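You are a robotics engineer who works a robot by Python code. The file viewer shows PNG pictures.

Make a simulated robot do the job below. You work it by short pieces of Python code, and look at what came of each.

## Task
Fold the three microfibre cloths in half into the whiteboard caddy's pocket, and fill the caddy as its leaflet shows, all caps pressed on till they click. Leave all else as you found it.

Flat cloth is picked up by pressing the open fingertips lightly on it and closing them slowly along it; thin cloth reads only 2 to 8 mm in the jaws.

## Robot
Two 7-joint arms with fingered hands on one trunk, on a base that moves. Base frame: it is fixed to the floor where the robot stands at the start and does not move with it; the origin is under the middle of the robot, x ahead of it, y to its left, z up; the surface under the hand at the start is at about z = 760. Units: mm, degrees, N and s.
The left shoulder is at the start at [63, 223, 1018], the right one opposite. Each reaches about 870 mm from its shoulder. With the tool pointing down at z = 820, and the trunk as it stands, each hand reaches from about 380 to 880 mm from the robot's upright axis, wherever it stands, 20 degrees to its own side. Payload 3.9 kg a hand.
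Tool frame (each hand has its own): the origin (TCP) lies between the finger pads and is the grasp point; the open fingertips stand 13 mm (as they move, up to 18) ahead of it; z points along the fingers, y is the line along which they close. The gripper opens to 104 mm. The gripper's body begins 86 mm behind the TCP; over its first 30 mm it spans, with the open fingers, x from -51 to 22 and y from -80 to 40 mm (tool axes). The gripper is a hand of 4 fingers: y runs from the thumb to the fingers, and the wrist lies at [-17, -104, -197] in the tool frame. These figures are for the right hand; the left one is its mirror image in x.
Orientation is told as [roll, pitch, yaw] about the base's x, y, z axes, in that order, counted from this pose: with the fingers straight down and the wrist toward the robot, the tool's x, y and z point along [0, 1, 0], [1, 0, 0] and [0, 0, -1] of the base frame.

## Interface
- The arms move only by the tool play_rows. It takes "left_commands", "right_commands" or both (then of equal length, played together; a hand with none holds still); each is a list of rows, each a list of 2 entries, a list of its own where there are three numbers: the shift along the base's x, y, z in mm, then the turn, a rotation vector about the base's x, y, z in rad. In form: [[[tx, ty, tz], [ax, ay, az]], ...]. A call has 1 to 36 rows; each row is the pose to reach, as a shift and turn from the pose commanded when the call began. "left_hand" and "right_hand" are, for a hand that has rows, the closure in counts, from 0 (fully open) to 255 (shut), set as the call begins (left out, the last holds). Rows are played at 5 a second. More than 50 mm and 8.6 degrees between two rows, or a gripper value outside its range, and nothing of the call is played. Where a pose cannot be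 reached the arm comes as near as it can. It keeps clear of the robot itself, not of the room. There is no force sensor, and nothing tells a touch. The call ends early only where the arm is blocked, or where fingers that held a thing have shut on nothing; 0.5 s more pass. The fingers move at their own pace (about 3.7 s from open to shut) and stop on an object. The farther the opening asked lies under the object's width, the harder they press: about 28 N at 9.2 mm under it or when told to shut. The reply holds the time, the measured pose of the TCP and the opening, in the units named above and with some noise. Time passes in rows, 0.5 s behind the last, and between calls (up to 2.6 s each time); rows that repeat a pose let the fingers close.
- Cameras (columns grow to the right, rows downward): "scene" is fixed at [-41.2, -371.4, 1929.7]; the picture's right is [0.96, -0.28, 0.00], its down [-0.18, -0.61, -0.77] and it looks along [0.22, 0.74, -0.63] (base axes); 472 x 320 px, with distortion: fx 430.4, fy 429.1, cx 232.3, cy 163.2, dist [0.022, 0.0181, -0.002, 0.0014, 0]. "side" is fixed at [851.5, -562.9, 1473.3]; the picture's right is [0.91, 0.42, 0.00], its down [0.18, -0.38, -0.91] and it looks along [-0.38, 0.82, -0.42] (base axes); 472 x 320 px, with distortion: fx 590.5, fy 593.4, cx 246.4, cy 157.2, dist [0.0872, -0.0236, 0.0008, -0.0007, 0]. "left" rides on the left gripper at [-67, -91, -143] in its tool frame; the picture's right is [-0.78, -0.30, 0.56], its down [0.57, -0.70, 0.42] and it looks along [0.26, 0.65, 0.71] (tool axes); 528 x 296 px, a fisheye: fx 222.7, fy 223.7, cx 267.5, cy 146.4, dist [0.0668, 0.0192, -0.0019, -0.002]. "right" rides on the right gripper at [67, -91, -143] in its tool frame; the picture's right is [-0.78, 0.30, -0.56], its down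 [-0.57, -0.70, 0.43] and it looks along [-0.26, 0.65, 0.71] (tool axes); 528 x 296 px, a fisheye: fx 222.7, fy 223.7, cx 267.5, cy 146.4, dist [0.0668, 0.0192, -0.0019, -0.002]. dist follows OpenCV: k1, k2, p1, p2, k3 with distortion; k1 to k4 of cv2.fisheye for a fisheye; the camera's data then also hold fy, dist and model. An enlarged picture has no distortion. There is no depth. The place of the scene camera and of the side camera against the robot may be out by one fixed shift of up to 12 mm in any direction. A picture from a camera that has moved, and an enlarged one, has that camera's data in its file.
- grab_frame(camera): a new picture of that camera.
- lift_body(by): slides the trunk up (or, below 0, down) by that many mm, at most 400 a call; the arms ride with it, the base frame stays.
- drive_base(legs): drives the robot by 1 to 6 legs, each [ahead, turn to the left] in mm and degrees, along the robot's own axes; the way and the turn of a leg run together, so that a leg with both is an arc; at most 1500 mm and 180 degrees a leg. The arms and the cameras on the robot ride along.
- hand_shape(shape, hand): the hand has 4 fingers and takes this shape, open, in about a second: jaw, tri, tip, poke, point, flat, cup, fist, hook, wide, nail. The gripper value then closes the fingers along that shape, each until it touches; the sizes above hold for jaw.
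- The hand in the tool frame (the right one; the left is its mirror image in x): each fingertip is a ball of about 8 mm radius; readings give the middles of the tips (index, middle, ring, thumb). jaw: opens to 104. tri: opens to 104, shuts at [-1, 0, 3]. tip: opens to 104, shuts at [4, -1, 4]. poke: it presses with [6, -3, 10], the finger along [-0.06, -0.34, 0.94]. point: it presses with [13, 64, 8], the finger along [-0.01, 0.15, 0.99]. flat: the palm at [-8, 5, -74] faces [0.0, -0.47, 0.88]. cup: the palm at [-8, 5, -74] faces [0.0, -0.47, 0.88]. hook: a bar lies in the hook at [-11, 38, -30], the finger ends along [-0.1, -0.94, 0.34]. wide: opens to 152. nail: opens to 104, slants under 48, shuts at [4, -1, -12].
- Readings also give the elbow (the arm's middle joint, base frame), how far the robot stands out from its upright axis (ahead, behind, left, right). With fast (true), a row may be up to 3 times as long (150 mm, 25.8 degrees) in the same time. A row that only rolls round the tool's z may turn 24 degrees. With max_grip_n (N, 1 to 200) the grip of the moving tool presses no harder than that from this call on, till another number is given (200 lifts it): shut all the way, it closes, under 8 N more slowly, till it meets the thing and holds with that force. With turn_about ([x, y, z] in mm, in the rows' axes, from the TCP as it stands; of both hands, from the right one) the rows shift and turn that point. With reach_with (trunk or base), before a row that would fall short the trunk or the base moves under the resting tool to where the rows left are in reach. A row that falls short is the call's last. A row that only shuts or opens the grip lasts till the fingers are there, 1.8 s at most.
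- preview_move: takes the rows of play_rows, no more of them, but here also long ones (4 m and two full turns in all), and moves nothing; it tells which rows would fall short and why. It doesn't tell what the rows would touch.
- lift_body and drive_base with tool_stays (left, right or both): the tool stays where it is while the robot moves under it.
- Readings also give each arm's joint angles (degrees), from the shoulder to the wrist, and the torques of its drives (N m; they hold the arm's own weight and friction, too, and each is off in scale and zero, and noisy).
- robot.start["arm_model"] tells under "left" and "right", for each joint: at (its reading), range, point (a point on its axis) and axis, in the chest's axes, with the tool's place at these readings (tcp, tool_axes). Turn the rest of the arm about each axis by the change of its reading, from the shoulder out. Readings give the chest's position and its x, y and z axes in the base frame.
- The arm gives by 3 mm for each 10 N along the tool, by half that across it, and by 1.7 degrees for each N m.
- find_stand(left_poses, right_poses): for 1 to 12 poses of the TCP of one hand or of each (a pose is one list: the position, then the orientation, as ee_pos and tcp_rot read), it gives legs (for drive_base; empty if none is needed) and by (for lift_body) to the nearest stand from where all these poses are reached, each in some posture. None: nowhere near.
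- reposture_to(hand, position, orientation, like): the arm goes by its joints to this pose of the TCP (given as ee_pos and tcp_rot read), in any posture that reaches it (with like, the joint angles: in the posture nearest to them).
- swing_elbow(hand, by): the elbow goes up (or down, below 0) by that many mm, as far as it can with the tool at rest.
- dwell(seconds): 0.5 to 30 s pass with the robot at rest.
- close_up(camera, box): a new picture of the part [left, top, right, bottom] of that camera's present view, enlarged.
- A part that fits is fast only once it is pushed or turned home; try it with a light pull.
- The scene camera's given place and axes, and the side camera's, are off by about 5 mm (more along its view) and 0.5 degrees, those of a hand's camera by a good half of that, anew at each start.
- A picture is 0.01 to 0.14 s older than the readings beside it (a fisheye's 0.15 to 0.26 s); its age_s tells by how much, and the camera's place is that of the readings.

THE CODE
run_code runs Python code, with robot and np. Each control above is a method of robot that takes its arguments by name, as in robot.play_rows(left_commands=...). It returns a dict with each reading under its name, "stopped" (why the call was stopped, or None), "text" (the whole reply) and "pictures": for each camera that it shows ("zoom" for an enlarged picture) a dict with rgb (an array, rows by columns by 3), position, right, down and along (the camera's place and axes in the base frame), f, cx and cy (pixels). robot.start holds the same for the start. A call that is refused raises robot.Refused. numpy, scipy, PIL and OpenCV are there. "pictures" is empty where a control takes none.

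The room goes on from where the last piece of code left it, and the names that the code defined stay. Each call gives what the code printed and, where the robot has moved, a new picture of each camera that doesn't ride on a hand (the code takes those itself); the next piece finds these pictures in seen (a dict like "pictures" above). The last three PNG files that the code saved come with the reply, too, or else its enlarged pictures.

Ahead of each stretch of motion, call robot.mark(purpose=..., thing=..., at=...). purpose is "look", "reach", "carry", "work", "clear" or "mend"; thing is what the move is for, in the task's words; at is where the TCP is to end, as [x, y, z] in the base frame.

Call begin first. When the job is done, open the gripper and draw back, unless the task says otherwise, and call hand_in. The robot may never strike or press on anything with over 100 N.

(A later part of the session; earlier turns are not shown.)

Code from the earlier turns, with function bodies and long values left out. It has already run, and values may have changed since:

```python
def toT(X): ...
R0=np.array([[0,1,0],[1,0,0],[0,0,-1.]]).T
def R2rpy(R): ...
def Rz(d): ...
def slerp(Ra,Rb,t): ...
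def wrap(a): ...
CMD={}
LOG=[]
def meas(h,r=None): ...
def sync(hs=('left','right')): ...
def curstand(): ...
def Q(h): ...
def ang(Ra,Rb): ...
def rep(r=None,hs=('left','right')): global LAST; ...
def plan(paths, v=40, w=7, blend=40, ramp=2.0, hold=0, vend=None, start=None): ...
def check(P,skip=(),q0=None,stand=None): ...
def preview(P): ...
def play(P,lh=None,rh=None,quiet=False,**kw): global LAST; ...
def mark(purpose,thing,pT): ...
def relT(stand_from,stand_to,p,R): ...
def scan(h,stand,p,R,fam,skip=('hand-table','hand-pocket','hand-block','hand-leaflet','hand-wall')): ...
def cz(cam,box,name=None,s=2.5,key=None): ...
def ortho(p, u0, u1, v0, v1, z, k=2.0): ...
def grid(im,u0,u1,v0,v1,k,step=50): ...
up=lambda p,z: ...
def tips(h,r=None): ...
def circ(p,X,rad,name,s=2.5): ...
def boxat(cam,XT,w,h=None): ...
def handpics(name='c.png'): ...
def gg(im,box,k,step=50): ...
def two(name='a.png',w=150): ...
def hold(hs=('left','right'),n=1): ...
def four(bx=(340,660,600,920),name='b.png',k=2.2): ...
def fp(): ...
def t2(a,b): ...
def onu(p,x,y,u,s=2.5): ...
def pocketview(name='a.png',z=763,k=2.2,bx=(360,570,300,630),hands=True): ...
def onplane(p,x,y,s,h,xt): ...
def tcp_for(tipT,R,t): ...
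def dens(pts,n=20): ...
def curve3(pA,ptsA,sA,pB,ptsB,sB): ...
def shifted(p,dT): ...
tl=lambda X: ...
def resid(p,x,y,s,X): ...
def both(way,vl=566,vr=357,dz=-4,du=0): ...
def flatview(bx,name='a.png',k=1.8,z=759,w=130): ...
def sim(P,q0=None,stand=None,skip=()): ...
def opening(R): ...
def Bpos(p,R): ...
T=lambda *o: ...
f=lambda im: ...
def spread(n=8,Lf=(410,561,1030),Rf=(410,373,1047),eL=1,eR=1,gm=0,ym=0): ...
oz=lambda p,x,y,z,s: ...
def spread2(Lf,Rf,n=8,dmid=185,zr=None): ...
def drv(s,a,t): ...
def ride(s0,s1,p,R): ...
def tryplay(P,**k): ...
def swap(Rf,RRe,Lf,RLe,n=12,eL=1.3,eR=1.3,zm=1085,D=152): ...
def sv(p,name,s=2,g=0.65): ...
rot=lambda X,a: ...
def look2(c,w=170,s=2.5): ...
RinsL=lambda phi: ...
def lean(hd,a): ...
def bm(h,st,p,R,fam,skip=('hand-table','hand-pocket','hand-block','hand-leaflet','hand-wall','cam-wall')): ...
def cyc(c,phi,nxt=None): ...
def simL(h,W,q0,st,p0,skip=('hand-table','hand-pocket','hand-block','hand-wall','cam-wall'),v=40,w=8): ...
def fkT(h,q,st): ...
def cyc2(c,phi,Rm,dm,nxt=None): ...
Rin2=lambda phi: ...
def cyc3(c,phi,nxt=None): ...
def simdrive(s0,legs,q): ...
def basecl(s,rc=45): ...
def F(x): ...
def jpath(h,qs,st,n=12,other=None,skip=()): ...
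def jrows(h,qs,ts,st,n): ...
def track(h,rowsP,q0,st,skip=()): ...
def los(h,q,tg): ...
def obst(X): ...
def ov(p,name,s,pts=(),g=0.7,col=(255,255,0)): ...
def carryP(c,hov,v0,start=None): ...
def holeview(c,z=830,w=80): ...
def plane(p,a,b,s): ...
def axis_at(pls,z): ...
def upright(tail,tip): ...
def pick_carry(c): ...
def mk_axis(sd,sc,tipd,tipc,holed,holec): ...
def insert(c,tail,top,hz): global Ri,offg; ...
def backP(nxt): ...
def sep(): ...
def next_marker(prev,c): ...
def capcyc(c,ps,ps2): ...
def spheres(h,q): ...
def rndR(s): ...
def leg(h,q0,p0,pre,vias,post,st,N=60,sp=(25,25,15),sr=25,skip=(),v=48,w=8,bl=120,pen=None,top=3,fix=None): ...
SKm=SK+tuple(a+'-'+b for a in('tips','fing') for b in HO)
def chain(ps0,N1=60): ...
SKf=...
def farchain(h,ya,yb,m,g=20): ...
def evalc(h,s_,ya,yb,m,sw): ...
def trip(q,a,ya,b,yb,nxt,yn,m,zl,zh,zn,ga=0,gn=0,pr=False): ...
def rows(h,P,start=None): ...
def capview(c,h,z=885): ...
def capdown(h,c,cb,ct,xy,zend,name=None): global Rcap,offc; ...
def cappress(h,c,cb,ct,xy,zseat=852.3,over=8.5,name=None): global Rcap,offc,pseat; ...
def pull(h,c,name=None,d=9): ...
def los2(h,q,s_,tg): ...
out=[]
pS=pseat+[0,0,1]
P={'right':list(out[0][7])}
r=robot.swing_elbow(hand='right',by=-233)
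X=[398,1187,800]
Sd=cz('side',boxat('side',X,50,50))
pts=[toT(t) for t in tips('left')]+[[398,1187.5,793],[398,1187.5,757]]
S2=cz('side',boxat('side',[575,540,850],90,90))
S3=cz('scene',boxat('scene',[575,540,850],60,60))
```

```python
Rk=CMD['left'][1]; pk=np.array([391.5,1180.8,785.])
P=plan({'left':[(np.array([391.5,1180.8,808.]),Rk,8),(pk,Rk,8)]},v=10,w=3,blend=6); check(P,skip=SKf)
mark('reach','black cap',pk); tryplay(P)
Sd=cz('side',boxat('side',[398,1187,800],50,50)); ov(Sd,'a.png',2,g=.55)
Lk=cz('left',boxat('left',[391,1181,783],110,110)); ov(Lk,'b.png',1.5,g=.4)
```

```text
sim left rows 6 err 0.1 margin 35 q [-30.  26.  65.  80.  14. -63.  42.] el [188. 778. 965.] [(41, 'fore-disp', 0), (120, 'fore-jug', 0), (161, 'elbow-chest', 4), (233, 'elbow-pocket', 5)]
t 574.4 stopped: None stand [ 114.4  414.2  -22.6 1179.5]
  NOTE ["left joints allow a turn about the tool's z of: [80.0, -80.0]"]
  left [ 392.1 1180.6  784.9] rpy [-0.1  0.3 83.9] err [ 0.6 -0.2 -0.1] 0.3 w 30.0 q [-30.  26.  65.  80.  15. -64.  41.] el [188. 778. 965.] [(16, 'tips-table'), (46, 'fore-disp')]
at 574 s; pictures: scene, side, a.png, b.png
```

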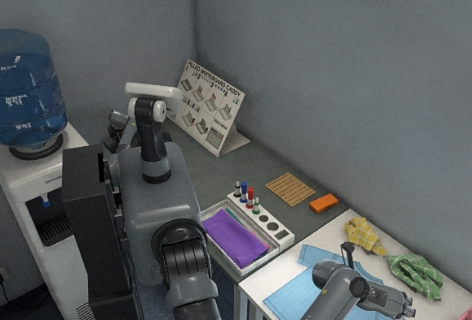

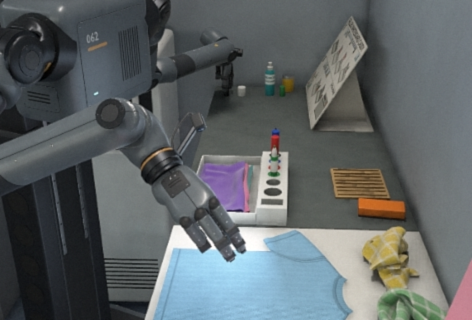

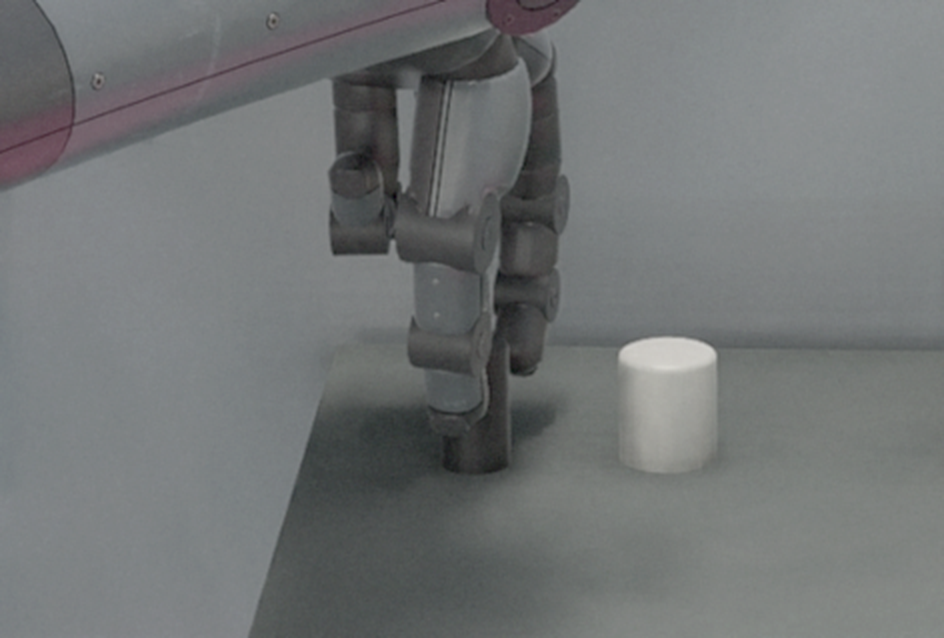

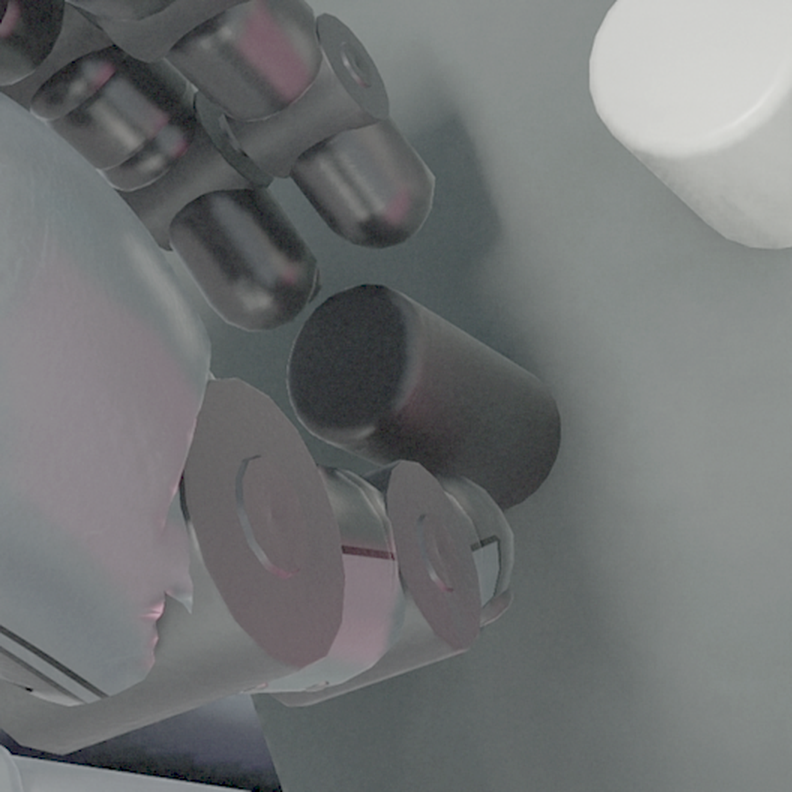

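```python
tryplay(hold(('left',),3),lh=255,max_grip_n=200); fp()
Lk=cz('left',boxat('left',[391,1181,783],110,110)); ov(Lk,'b.png',1.5,g=.4)
st=curstand(); print(st)
sth=tuple(st[:3])+(st[3]+240,)
hv=np.array([573.5,589.5,921.])
for yb in(-15,-25,-35):
    Rb_=Rz(yb)@R0
    o=leg('left',Q('left'),(pk+[0,0,240],Rk),[],[((600,870,990),slerp(Rk,Rb_,.55))],[(hv+[0,10,25],Rb_),(hv,Rb_,10)],sth,N=12,skip=SKf,top=2,sr=8,w=8.3)
    globals()['o%d'%abs(yb)]=o
```

```text
t 576.4 stopped: None stand [ 114.3  414.   -22.6 1179.5]
  NOTE ["left joints allow a turn about the tool's z of: [80.0, -80.0]"]
  left [ 391.5 1180.7  785.6] rpy [-0.1  0.3 83.9] err [ 0.  -0.1  0.6] 0.3 w 8.1 q [-30.  26.  65.  80.  14. -64.  41.] el [188. 778. 965.] [(17, 'tips-table'), (46, 'fore-disp')]
left [[-8.3, 18.5, 4.6], [11.6, 3.5, -0.2], [30.5, -6.9, -61.3], [0.4, -7.6, 1.4]]
right [[9.1, 22.4, 4.2], [-10.9, 22.8, 4.2], [-30.5, -7.3, -54.7], [0.0, -23.3, 2.2]]
(np.float64(114.31990615134039), np.float64(414.0225344803695), np.float64(-22.584455126177666), np.float64(1179.5))
38 19 (np.float64(0.0), 20, (19, 'tips-black'), 6) [-34.   3.   0. 120.   6. -50.  -1.] [([618.0, 849.0, 967.0], [-9.0, 3.0, 31.0])]
38 18 (np.float64(0.0), 19, (19, 'tips-black'), 7) [-35.   4.  -0. 120.   6. -50.   0.] [([600.0, 870.0, 990.0], [0.0, 0.0, 30.0])]
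37 18 (np.float64(0.0), 20, (19, 'tips-black'), 7) [-34.  10.   0. 120.  17. -51. -10.] [([604.0, 825.0, 965.0], [0.0, 4.0, 15.0])]
38 19 (np.float64(0.0), 20, (19, 'tips-black'), 6) [-35.  14.  -1. 120.  17. -49.  -6.] [([636.0, 871.0, 982.0], [10.0, 7.0, 23.0])]
38 19 (np.float64(0.0), 20, (19, 'tips-black'), 7) [-34.  17.   1. 120.  28. -51. -18.] [([600.0, 870.0, 990.0], [0.0, 0.0, 19.0])]
38 19 (np.float64(0.0), 20, (19, 'tips-black'), 7) [-33.  15.   2. 120.  28. -52. -20.] [([614.0, 892.0, 1007.0], [-10.0, -9.0, 19.0])]
at 576 s; pictures: scene, side, b.png
```

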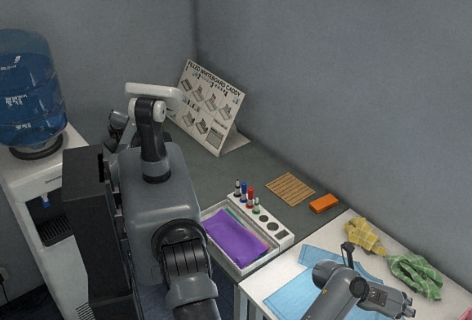

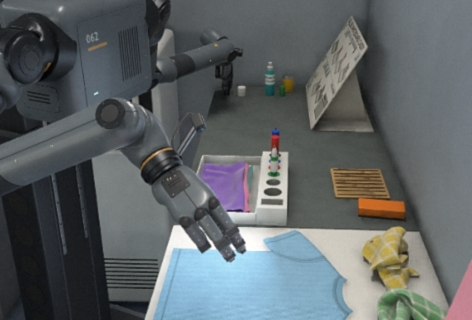

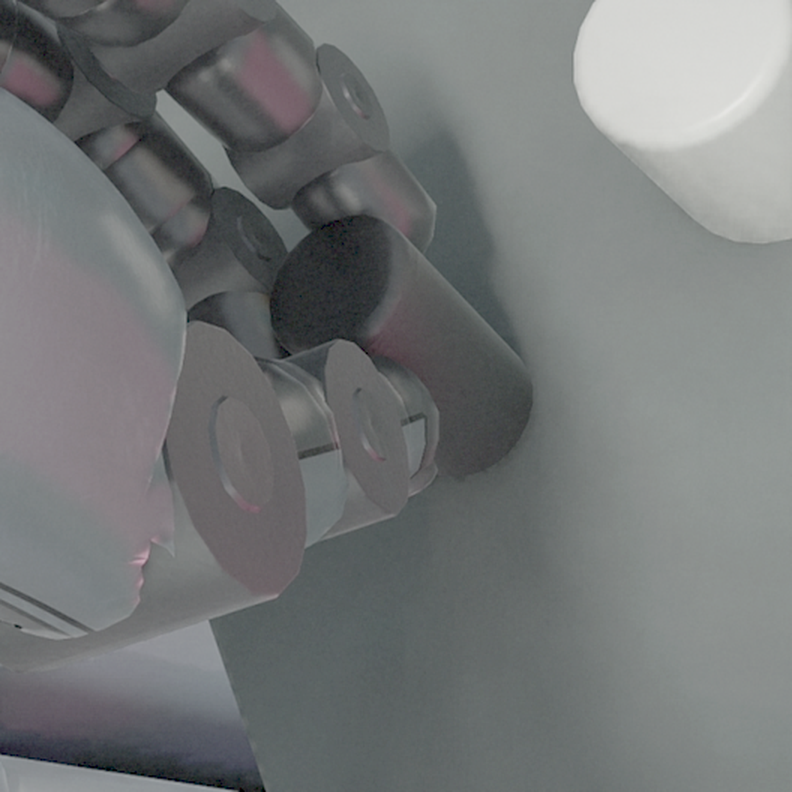

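```python
for r in LOG[-24:]:
    print(r['time_s'],r['left_width'],r['left_fingertips'],'|',r['right_width'],r['right_fingertips'])
Sd=cz('side',boxat('side',[398,1187,800],50,50)); ov(Sd,'a.png',2,g=.55)
```

```text
522.4 11.9 [[-7.8, 12.4, 3.8], [10.4, 13.6, 3.9], [30.4, -4.5, -64.8], [-0.4, -14.4, 3.7]] | 29.2 [[8.6, 21.9, 3.7], [-10.2, 22.1, 3.1], [-30.5, 23.0, -0.6], [-0.2, -22.4, 3.2]]
524.2 11.9 [[-7.8, 12.4, 3.8], [10.4, 13.6, 3.9], [30.4, -4.5, -64.8], [0.9, -15.7, 2.9]] | 29.2 [[8.6, 21.9, 3.7], [-10.2, 22.1, 3.1], [-30.5, 23.0, -0.6], [-0.2, -22.4, 3.2]]
526.9 28.1 [[-8.5, 21.6, 5.0], [11.4, 21.5, 3.7], [29.6, -7.5, -54.3], [0.5, -23.2, 3.1]] | 29.2 [[8.6, 21.9, 3.7], [-10.2, 22.1, 3.1], [-30.5, 23.0, -0.6], [-0.2, -22.4, 3.2]]
529.5 28.1 [[-8.5, 21.6, 5.0], [11.4, 21.5, 3.7], [29.6, -7.5, -54.3], [0.5, -23.2, 3.1]] | 29.2 [[8.6, 21.9, 3.7], [-10.2, 22.1, 3.1], [-30.5, 23.0, -0.6], [-0.2, -22.4, 3.2]]
530.4 28.1 [[-8.5, 21.6, 5.0], [11.4, 21.5, 3.7], [29.6, -7.5, -54.3], [0.5, -23.2, 3.1]] | 102.9 [[12.0, 57.7, 3.4], [-11.0, 58.8, 4.0], [-30.3, -6.9, -50.3], [0.2, -59.1, 2.6]]
537.1 30.0 [[-8.9, 22.6, 3.8], [10.1, 23.2, 4.5], [29.6, -7.5, -54.3], [0.0, -24.1, 3.2]] | 30.8 [[9.3, 23.1, 4.2], [-11.4, 23.4, 4.0], [-29.7, -6.8, -53.8], [-0.4, -24.4, 2.4]]
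538.5 30.0 [[-8.9, 22.6, 3.8], [10.1, 23.2, 4.5], [29.6, -7.5, -54.3], [0.0, -24.1, 3.2]] | 30.8 [[9.3, 23.1, 4.2], [-11.4, 23.4, 4.0], [-29.7, -6.8, -53.8], [-0.4, -24.4, 2.4]]
540.6 30.0 [[-8.9, 22.6, 3.8], [10.1, 23.2, 4.5], [29.6, -7.5, -54.3], [0.0, -24.1, 3.2]] | 8.9 [[7.5, 9.9, 3.0], [-11.4, 10.9, 4.0], [-29.7, -6.7, -62.1], [-0.3, -15.0, 1.9]]
543.7 30.0 [[-8.9, 22.6, 3.8], [10.1, 23.2, 4.5], [29.6, -7.5, -54.3], [0.0, -24.1, 3.2]] | 7.8 [[7.9, 10.6, 4.3], [-11.4, 10.9, 4.0], [-29.4, -5.2, -64.6], [0.7, -14.3, 1.5]]
546.4 30.0 [[-8.9, 22.6, 3.8], [10.1, 23.2, 4.5], [29.6, -7.5, -54.3], [0.0, -24.1, 3.2]] | 7.8 [[7.9, 10.6, 4.3], [-11.4, 10.9, 4.0], [-29.4, -5.2, -64.6], [0.7, -14.3, 1.5]]
547.6 30.0 [[-8.9, 22.6, 3.8], [10.1, 23.2, 4.5], [29.6, -7.5, -54.3], [0.0, -24.1, 3.2]] | 8.4 [[8.0, 9.4, 2.8], [-11.5, 10.4, 3.2], [-29.4, -5.2, -64.6], [0.7, -14.3, 1.5]]
548.7 30.0 [[-8.9, 22.6, 3.8], [10.1, 23.2, 4.5], [29.6, -7.5, -54.3], [0.0, -24.1, 3.2]] | 8.1 [[8.0, 9.4, 2.8], [-11.5, 10.4, 3.2], [-29.4, -5.2, -64.6], [1.6, -13.8, 1.3]]
549.6 30.0 [[-8.9, 22.6, 3.8], [10.1, 23.2, 4.5], [29.6, -7.5, -54.3], [0.0, -24.1, 3.2]] | 8.1 [[8.0, 9.4, 2.8], [-11.5, 10.4, 3.2], [-29.4, -5.2, -64.6], [1.6, -13.8, 1.3]]
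554.6 30.0 [[-8.9, 22.6, 3.8], [10.1, 23.2, 4.5], [29.6, -7.5, -54.3], [0.0, -24.1, 3.2]] | 31.6 [[8.9, 22.2, 4.4], [-10.9, 21.8, 3.7], [-29.8, -6.9, -54.1], [0.0, -23.9, 2.0]]
556.7 30.0 [[-8.9, 22.6, 3.8], [10.1, 23.2, 4.5], [29.6, -7.5, -54.3], [0.0, -24.1, 3.2]] | 9.5 [[7.8, 12.8, 3.6], [-10.9, 11.0, 3.9], [-30.3, -6.7, -62.3], [1.1, -11.8, 1.8]]
559.5 30.0 [[-8.9, 22.6, 3.8], [10.1, 23.2, 4.5], [29.6, -7.5, -54.3], [0.0, -24.1, 3.2]] | 9.7 [[7.8, 12.8, 3.6], [-10.9, 11.0, 3.9], [-30.3, -4.2, -63.8], [-0.1, -13.3, 1.8]]
562.3 30.0 [[-8.9, 22.6, 3.8], [10.1, 23.2, 4.5], [29.6, -7.5, -54.3], [0.0, -24.1, 3.2]] | 10.0 [[9.2, 11.5, 2.7], [-10.9, 10.9, 3.5], [-30.3, -4.2, -63.8], [-1.4, -12.9, 2.0]]
563.3 30.0 [[-8.9, 22.6, 3.8], [10.1, 23.2, 4.5], [29.6, -7.5, -54.3], [0.0, -24.1, 3.2]] | 9.7 [[9.2, 11.5, 2.7], [-10.9, 10.9, 3.5], [-30.3, -4.2, -63.8], [-1.4, -12.9, 2.0]]
564.4 30.0 [[-8.9, 22.6, 3.8], [10.1, 23.2, 4.5], [29.6, -7.5, -54.3], [0.0, -24.1, 3.2]] | 9.7 [[9.2, 11.5, 2.7], [-10.9, 10.9, 3.5], [-30.3, -4.2, -63.8], [-1.4, -12.9, 2.0]]
565.9 30.0 [[-8.9, 22.6, 3.8], [10.1, 23.2, 4.5], [29.6, -7.5, -54.3], [0.0, -24.1, 3.2]] | 31.1 [[9.1, 22.4, 4.2], [-10.9, 22.8, 4.2], [-29.5, -7.0, -54.6], [0.0, -23.3, 2.2]]
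570.0 30.0 [[-8.9, 22.6, 3.8], [10.1, 23.2, 4.5], [29.6, -7.5, -54.3], [0.0, -24.1, 3.2]] | 31.3 [[9.1, 22.4, 4.2], [-10.9, 22.8, 4.2], [-30.5, -7.3, -54.7], [0.0, -23.3, 2.2]]
572.9 30.0 [[-8.9, 22.6, 3.8], [10.1, 23.2, 4.5], [29.6, -7.5, -54.3], [0.0, -24.1, 3.2]] | 31.3 [[9.1, 22.4, 4.2], [-10.9, 22.8, 4.2], [-30.5, -7.3, -54.7], [0.0, -23.3, 2.2]]
574.4 30.0 [[-8.9, 22.6, 3.8], [10.1, 23.2, 4.5], [29.6, -7.5, -54.3], [0.0, -24.1, 3.2]] | 31.3 [[9.1, 22.4, 4.2], [-10.9, 22.8, 4.2], [-30.5, -7.3, -54.7], [0.0, -23.3, 2.2]]
576.4 8.1 [[-8.3, 18.5, 4.6], [11.6, 3.5, -0.2], [30.5, -6.9, -61.3], [0.4, -7.6, 1.4]] | 31.3 [[9.1, 22.4, 4.2], [-10.9, 22.8, 4.2], [-30.5, -7.3, -54.7], [0.0, -23.3, 2.2]]
at 576 s; pictures: a.png
```

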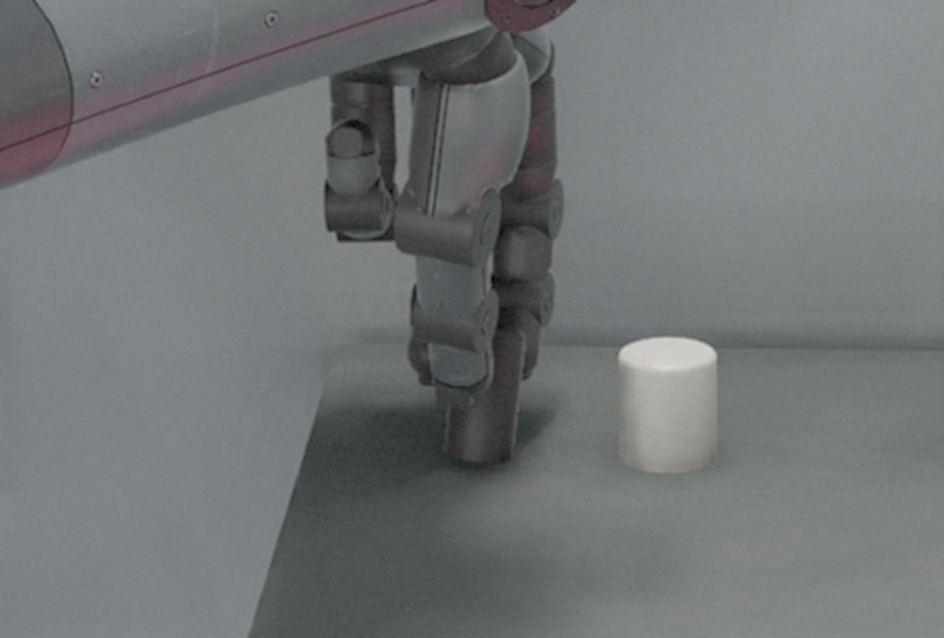

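```python
a=oz(Lk,332,287,795,1.5); b=oz(Lk,476,410,759.5,1.5); print(a,b,a-b, np.degrees(np.arctan2((a-b)[:2],35.5)))
# earlier view before closing
print(CMD['left'][1].T@(a-CMD['left'][0]),CMD['left'][1].T@(b-CMD['left'][0]))
```

```text
[ 393.7 1188.   795. ] [ 390.2 1184.   759.5] [ 3.5  4.  35.5] [5.6 6.4]
[ -1.4   7.4 -10. ] [ 1.6  3.  25.5]
at 576 s; pictures: none, as the robot has not moved
```

```python
bt=np.array([0.6,2.5,25.5]); tt_=np.array([-2.4,7.0,-10.])
Rb0=Rz(-25)@R0; Rb_=upright(Rb0@bt,Rb0@tt_)@Rb0; print(R2rpy(Rb_))
hv=np.array([576.9-4,592.1-3,893.])-Rb_@bt; print(hv)
mark('carry','black cap',hv)
r=robot.lift_body(by=240); LAST=r; sync(); rep(r)
o=leg('left',Q('left'),CMD['left'],[],[((600,850,975),slerp(Rk,Rb_,.58))],[(hv+[0,8,22],Rb_),(hv,Rb_,10)],curstand(),N=20,skip=SKf,top=3,sr=6,w=8.3)
```

```text
[ -4.8  -7.2 -24.7]
[568.4 592.9 917.9]
t 579.9 stopped: None stand [ 114.7  414.2  -22.6 1418.1]
  left [ 392.3 1181.  1024.6] rpy [-0.1  0.3 83.9] err [0. 0. 0.] 0.0 w 6.2 q [-30.  26.  65.  80.  15. -64.  42.] el [ 189.  779. 1204.] [(60, 'fing-lwall'), (122, 'fore-jug')]
  right [ 504.5 -102.2 1220.8] rpy [ 27.6 -13.  -69.8] err [0. 0. 0.] 0.0 w 31.3 q [   1.   60.    7.  125. -153.   74. -100.] el [  26.  -63. 1276.] [(239, 'wrist-chest'), (321, 'up-oup')]
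38 18 (np.float64(0.0), 20, (16, 'tips-black'), 7) [-38.  10.   3. 120.  31. -42. -18.] [([600.0, 850.0, 975.0], [-5.0, -3.0, 21.0])]
38 18 (np.float64(0.0), 20, (16, 'tips-black'), 6) [-37.   5.   6. 121.  31. -46. -23.] [([625.0, 840.0, 960.0], [-16.0, -6.0, 14.0])]
38 18 (np.float64(0.0), 20, (16, 'tips-black'), 7) [-36.   2.   8. 121.  32. -47. -26.] [([593.0, 875.0, 993.0], [-18.0, -1.0, 25.0])]
at 580 s; pictures: scene, side
```

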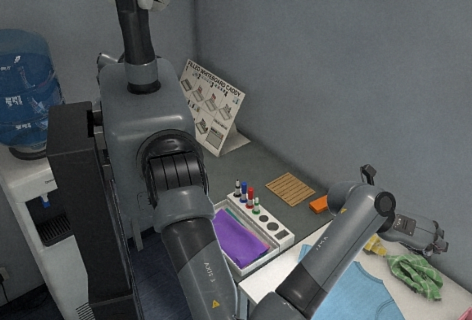

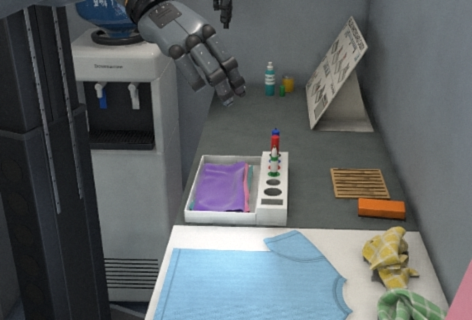

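```python
fp(); Lk=cz('left',boxat('left',CMD['left'][0]-[0,0,2],110,110)); ov(Lk,'b.png',1.5,g=.4)
Sd=cz('side',boxat('side',CMD['left'][0]+[6,6,0],50,50)); ov(Sd,'a.png',2,g=.55)
```

```text
left [[-8.3, 18.5, 4.6], [11.1, 2.7, 1.2], [29.9, -3.2, -63.3], [-0.4, -8.8, 0.3]]
right [[9.1, 22.4, 4.2], [-10.9, 22.8, 4.2], [-30.5, -7.3, -54.7], [0.0, -23.3, 2.2]]
at 580 s; pictures: b.png, a.png
```

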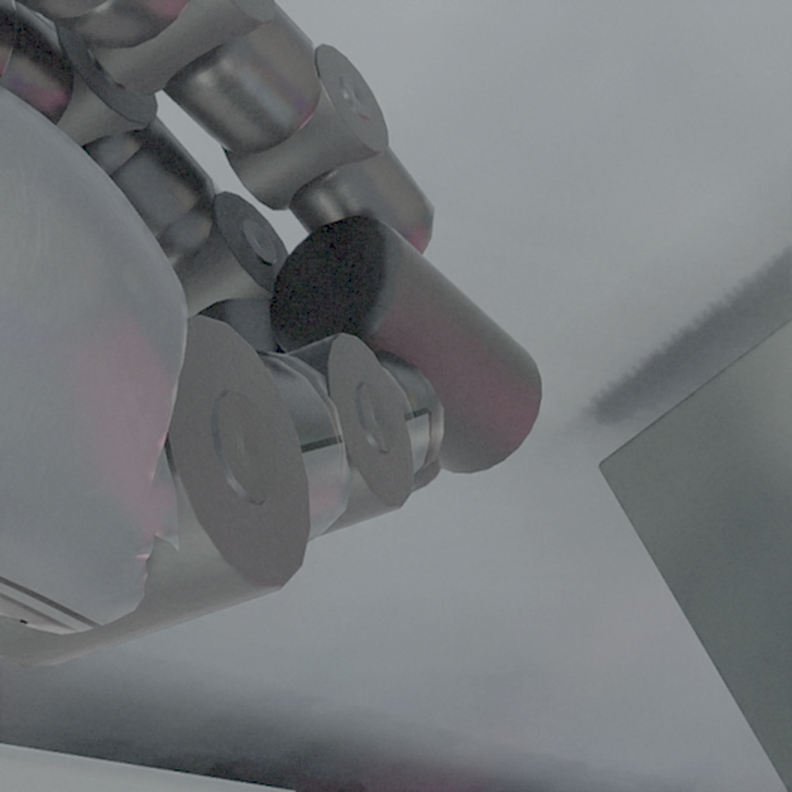

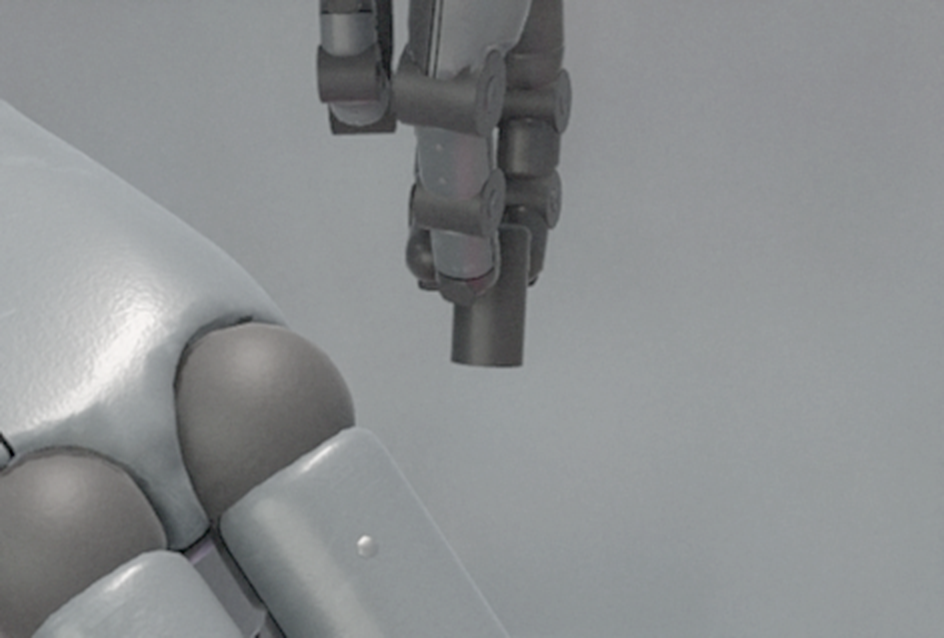

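```python
bt=np.array([-0.5,2.5,25.5]); tt_=np.array([-2.2,6.5,-10.])
Rb0=Rz(-25)@R0; Rb_=upright(Rb0@bt,Rb0@tt_)@Rb0; print(R2rpy(Rb_))
hv=np.array([576.9-4,592.1-3,893.])-Rb_@bt; print(hv)
o=leg('left',Q('left'),CMD['left'],[],[((600,850,975),slerp(Rk,Rb_,.58))],[(hv+[0,8,22],Rb_),(hv,Rb_,10)],curstand(),N=1,skip=SKf,top=3,sr=6,w=8.3)
P={'left':o[0][1]}; check(P,skip=SKf)
mark('carry','black cap',hv); tryplay(P); fp()
Sd,Sc,H=capview('black','left')
```

```text
[ -2.7  -6.4 -24.8]
[568.8 592.9 918. ]
38 18 (np.float64(0.0), 20, (16, 'tips-black'), 7) [-38.  10.   2. 121.  26. -42. -16.] [([600.0, 850.0, 975.0], [-3.0, -3.0, 21.0])]
  sim left rows 18 err 0.0 margin 20 q [-38.  10.   2. 121.  26. -42. -16.] el [ 125.  691. 1179.] [(16, 'tips-black', 17), (26, 'tips-blue', 17), (54, 'tips-red', 17), (55, 'elbow-chest', 11)]
t 584.1 stopped: None stand [ 114.2  414.4  -22.6 1419.5]
  NOTE ["left joints allow a turn about the tool's z of: [290.0, -20.0]"]
  left [568.4 592.9 918.9] rpy [ -2.7  -6.8 -25. ] err [-0.4 -0.   0.9] 0.4 w 6.2 q [-40.  18.  -2. 120.  24. -37.  -6.] el [ 133.  729. 1194.] [(17, 'tips-black'), (27, 'tips-blue')]
left [[-8.3, 18.5, 4.6], [11.0, 3.8, 2.3], [29.9, -3.2, -63.3], [-1.6, -7.5, 1.5]]
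right [[9.1, 22.4, 4.2], [-10.9, 22.8, 4.2], [-30.5, -7.3, -54.7], [0.0, -23.3, 2.2]]
at 584 s; pictures: scene, side, a.png, b.png, c.png
```

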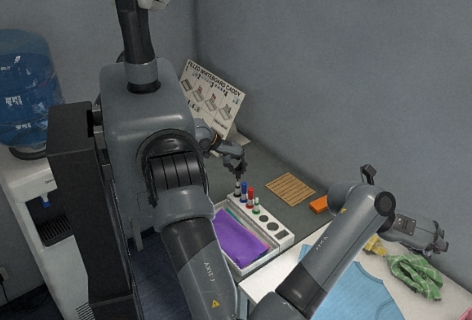

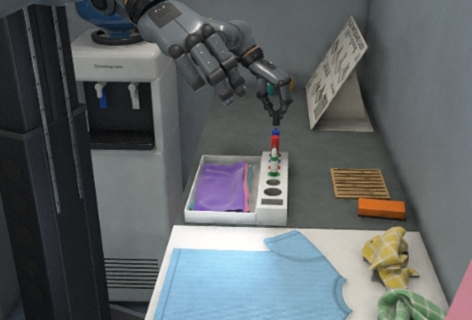

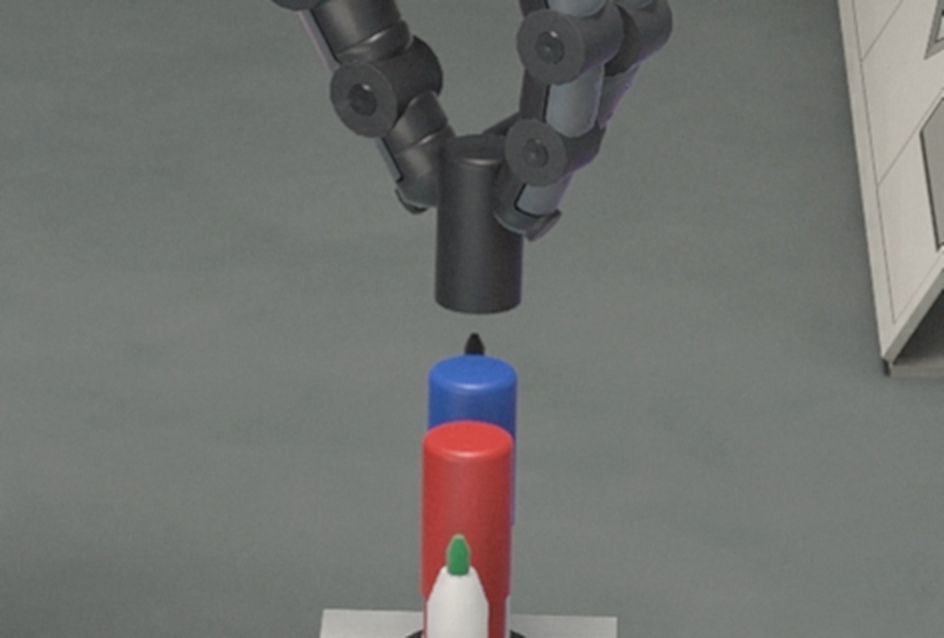

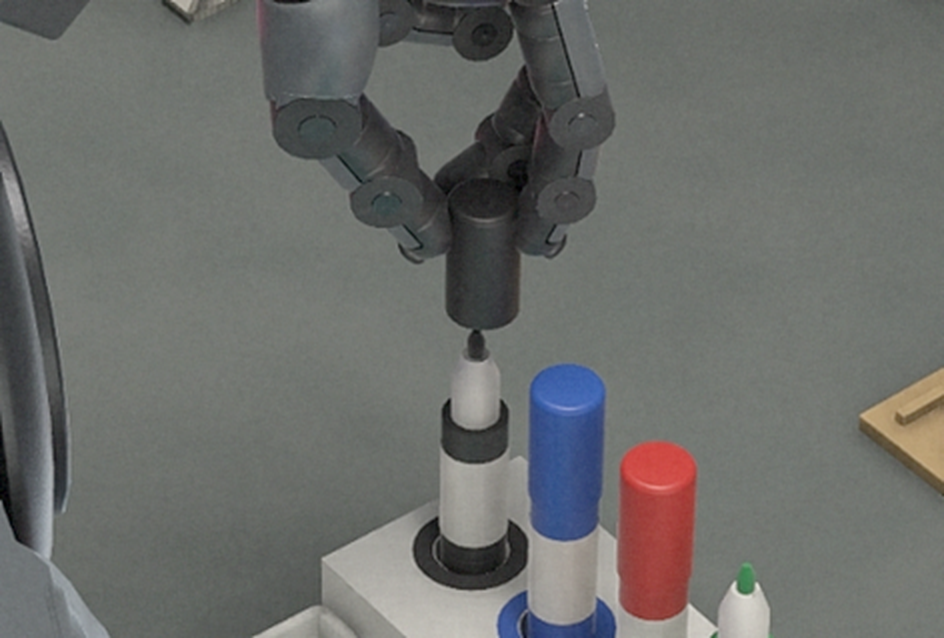

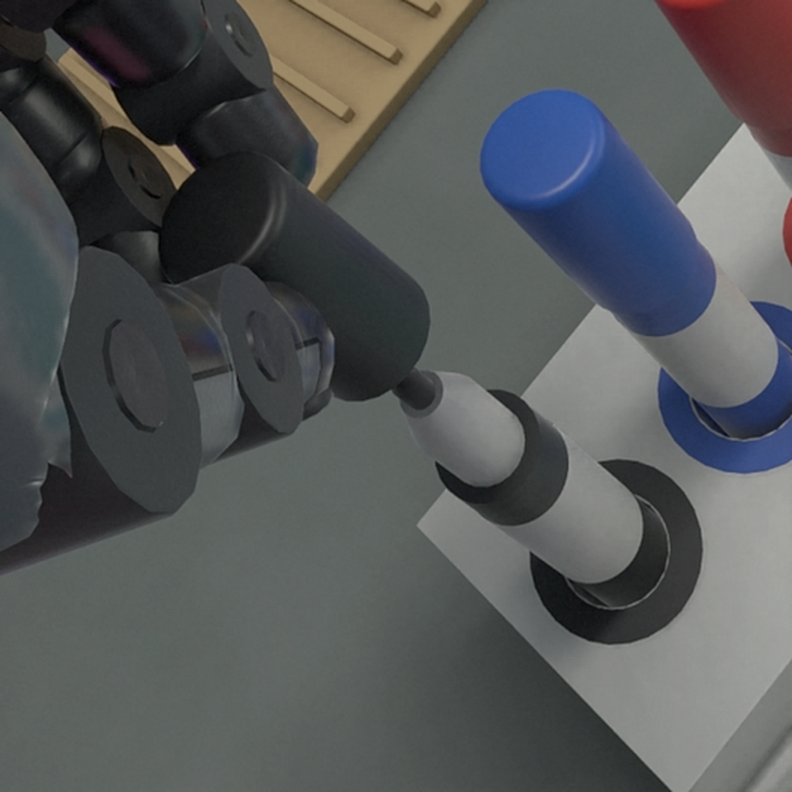

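```python
cb=T((Sd,478,296.5,2),(Sc,482.5,306,2)); ct=T((Sd,481,150,2),(Sc,485,200,2)); tp=T((Sd,475,335,2),(Sc,476.5,331,2))
print(cb,ct,tp); print(T((Sd,473,372,2),(Sc,568,386,2)),T((Sd,468,439,2),(Sc,659,464,2)))
Cr=upright(cb[0],ct[0]); print(ang(Cr,np.eye(3)))
```

```text
(array([577.3, 589.8, 891.5]), [0.3, 0.3]) (array([577.6, 590. , 926.7]), [0.2, 0.2]) (array([576.9, 591.7, 881.5]), [0.1, 0.1])
(array([576.6, 554.3, 888.4]), [0.1, 0.1]) (array([575.7, 517.1, 888.5]), [0.1, 0.1])
0.5868626320158925
at 584 s; pictures: none, as the robot has not moved
```

```python
sync(('left',))
cappress('left','black',cb[0],ct[0],(576.8,591.8),zseat=852.3,over=8.5)
Sd,Sc,H=capview('black','left',z=865)
```

```text
off [  9.2  -2.9 -27.3] tilt 0.5868626320158925
  sim left rows 12 err 0.1 margin 24 q [-37.  17.  -4. 111.  25. -30.  -9.] el [ 142.  722. 1185.] [(91, 'elbow-chest', 10), (180, 'elbow-jug', 0), (236, 'elbow-disp', 7), (277, 'fing-wall', 0)]
t 586.5 stopped: None stand [ 112.5  413.5  -22.6 1419.5]
  NOTE ["left joints allow a turn about the tool's z of: [300.0, -20.0]"]
  left [568.8 593.6 878.9] rpy [ -2.1  -7.6 -25.1] err [ 1.1 -1.1  7.8] 0.5 w 6.5 q [-37.  18.  -4. 112.  24. -30.  -8.] el [ 142.  723. 1186.] [(-23, 'tips-black'), (7, 'tips-blue')]
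left [[-8.3, 18.5, 4.6], [10.5, 5.3, 2.6], [29.9, -3.2, -63.3], [0.2, -6.5, 1.1]]
right [[9.1, 22.4, 4.2], [-10.9, 22.8, 4.2], [-30.5, -7.3, -54.7], [0.0, -23.3, 2.2]]
at 587 s; pictures: scene, side, a.png, b.png, c.png
```

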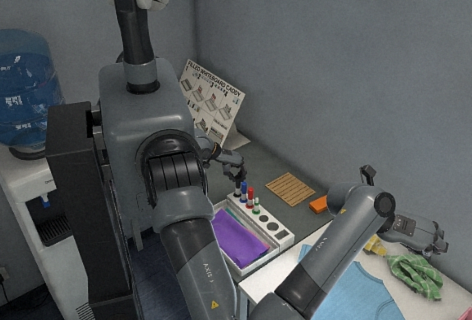

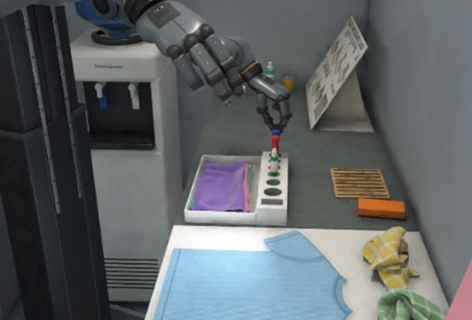

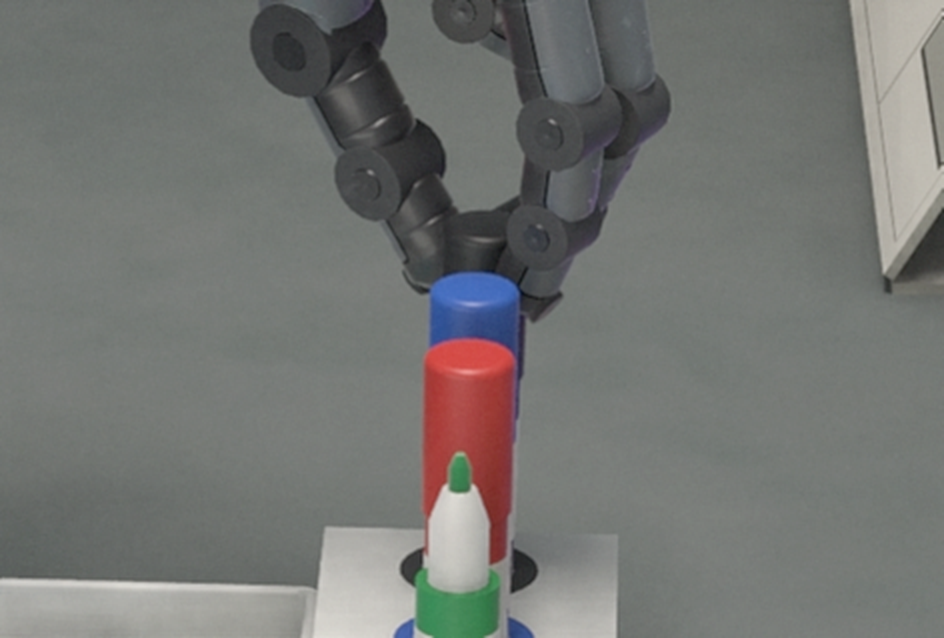

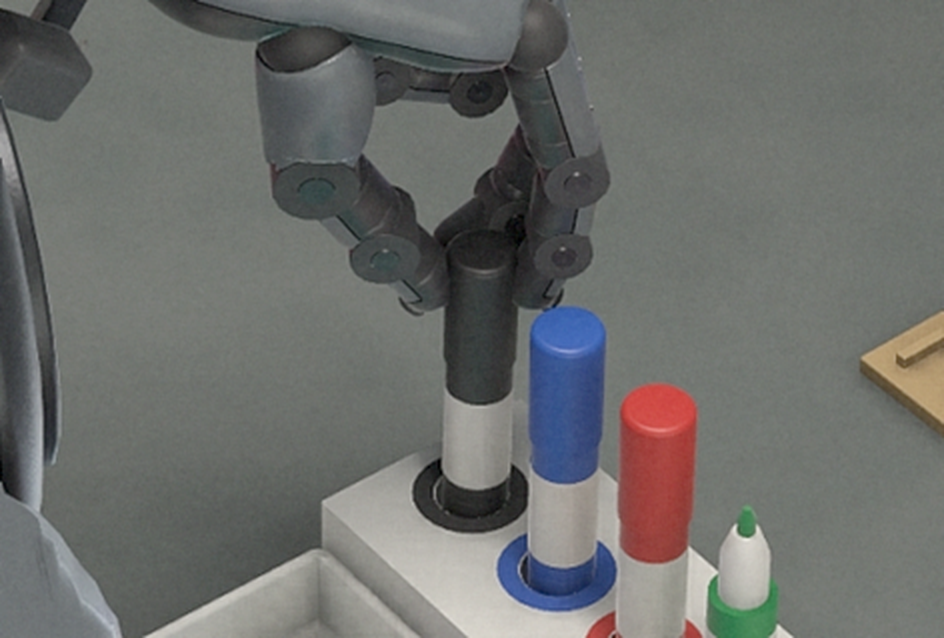

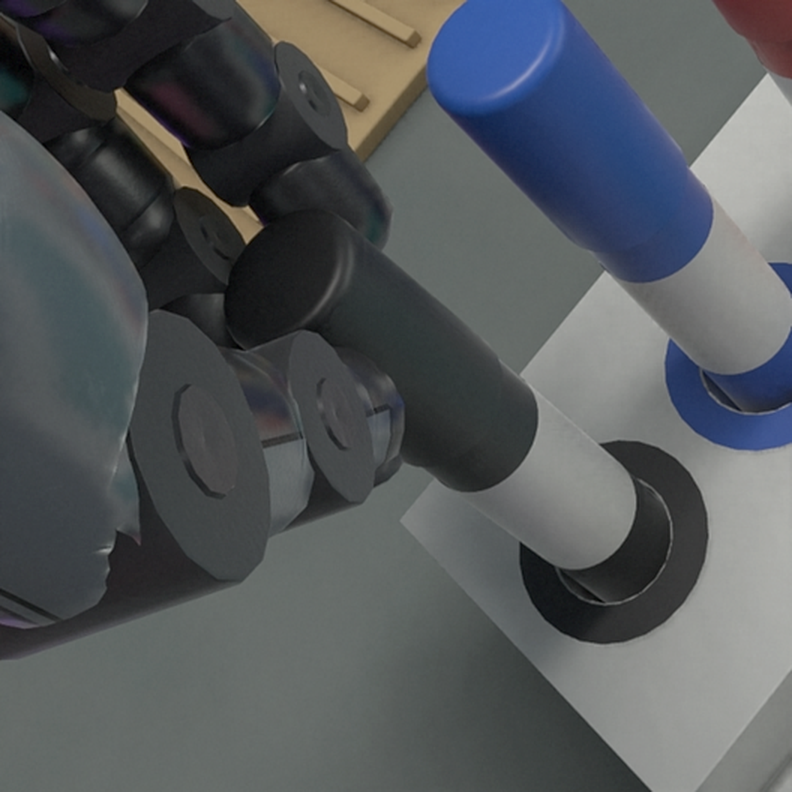

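```python
print(T((Sd,478,227,2),(Sc,482,252,2)))
pull('left','black')
Sd,Sc,H=capview('black','left',z=865)
```

```text
(array([577.4, 590.5, 888.6]), [0.4, 0.4])
t 587.6 stopped: None stand [ 114.1  414.1  -22.6 1419.3]
  NOTE ["left joints allow a turn about the tool's z of: [290.0, -20.0]"]
  left [567.6 594.5 888.6] rpy [ -2.2  -6.9 -25.1] err [-0.  -0.2 -0. ] 0.2 w 6.5 q [-38.  18.  -3. 114.  24. -32.  -8.] el [ 139.  725. 1189.] [(-13, 'tips-black'), (10, 'tips-blue')]
at 588 s; pictures: scene, side, a.png, b.png, c.png
```

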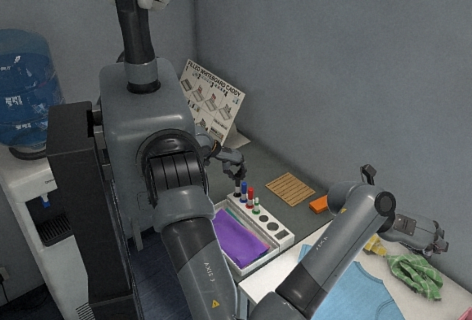

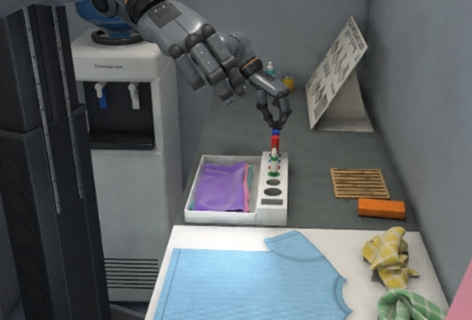

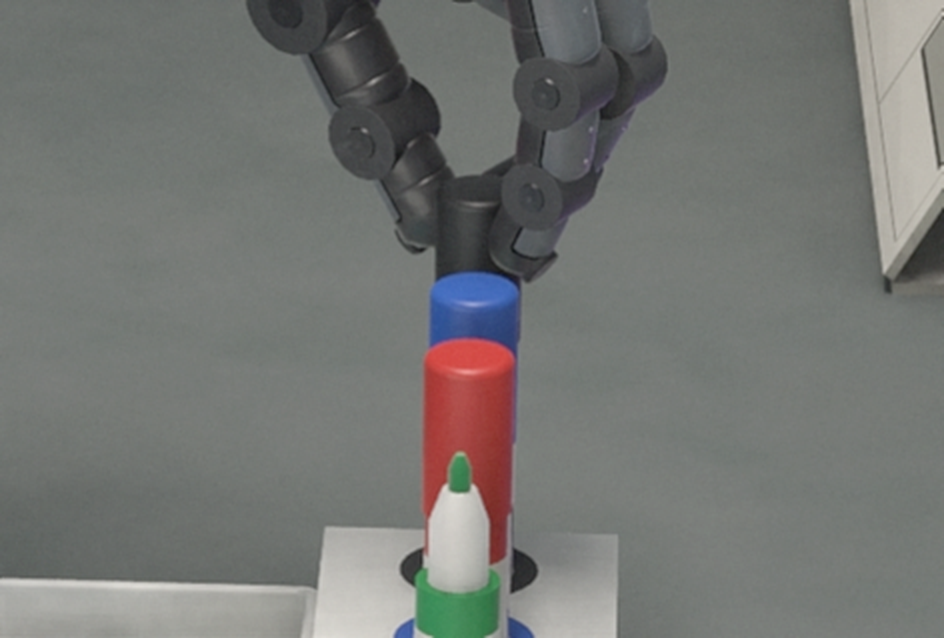

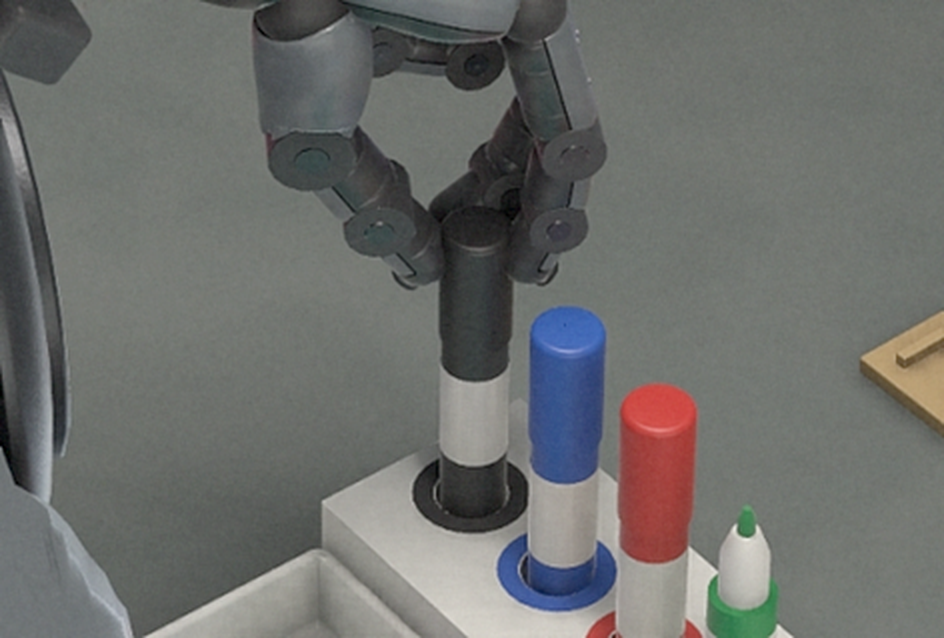

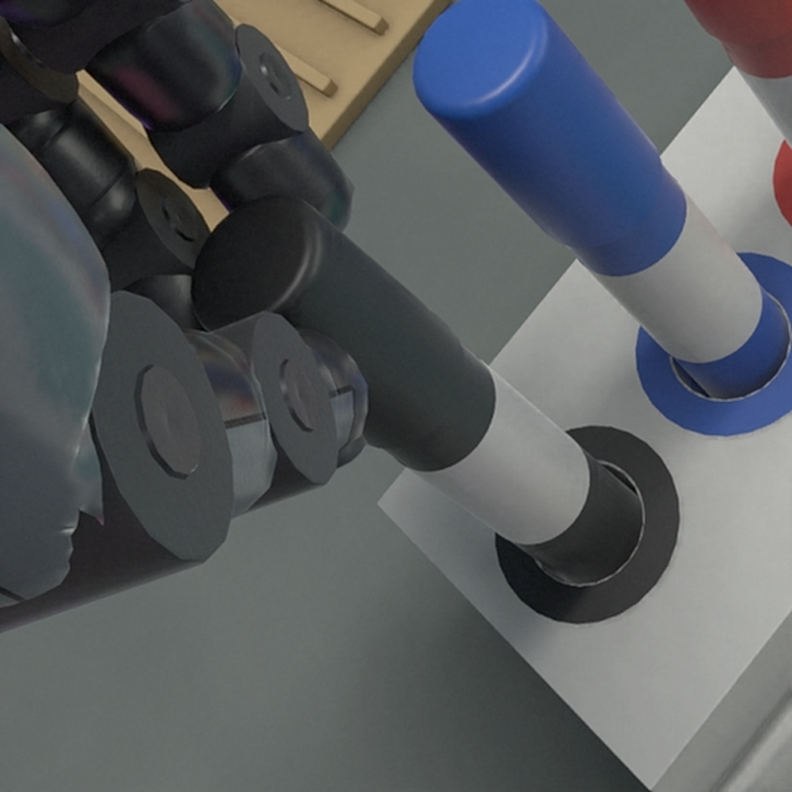

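```python
pS=pseat+[0,0,1]
P=plan({'left':[(pS,Rcap,4)]},v=6,w=2)
mark('carry','black marker, back on its seat',pS); tryplay(P,quiet=True)
mark('clear','black cap',pS+[0,0,40])
tryplay(hold(('left',),3),lh=186); fp()
X=pS+[8,0,55]
Sd=cz('side',boxat('side',X,120,110)); Sc=cz('scene',boxat('scene',X,80,75))
pts=[toT(t)+[8,-2,0] for t in tips('left')]
ov(Sd,'a.png',2,pts,g=.55); ov(Sc,'b.png',2,pts,g=.55)
```

```text
t 590.3 stopped: None stand [ 114.3  414.2  -22.6 1419.3]
  NOTE ["left joints allow a turn about the tool's z of: [300.0, -20.0]"]
  left [567.9 594.9 881.1] rpy [ -2.2  -6.9 -25.1] err [0.3 0.2 0.5] 0.2 w 29.7 q [-38.  18.  -4. 113.  24. -31.  -8.] el [ 140.  724. 1188.] [(-21, 'tips-black'), (8, 'tips-blue')]
left [[-9.4, 22.5, 3.9], [11.2, 21.9, 4.7], [29.8, -6.6, -54.5], [-0.2, -21.5, 2.2]]
right [[9.1, 22.4, 4.2], [-10.9, 22.8, 4.2], [-30.5, -7.3, -54.7], [0.0, -23.3, 2.2]]
at 590 s; pictures: scene, side, a.png, b.png
```

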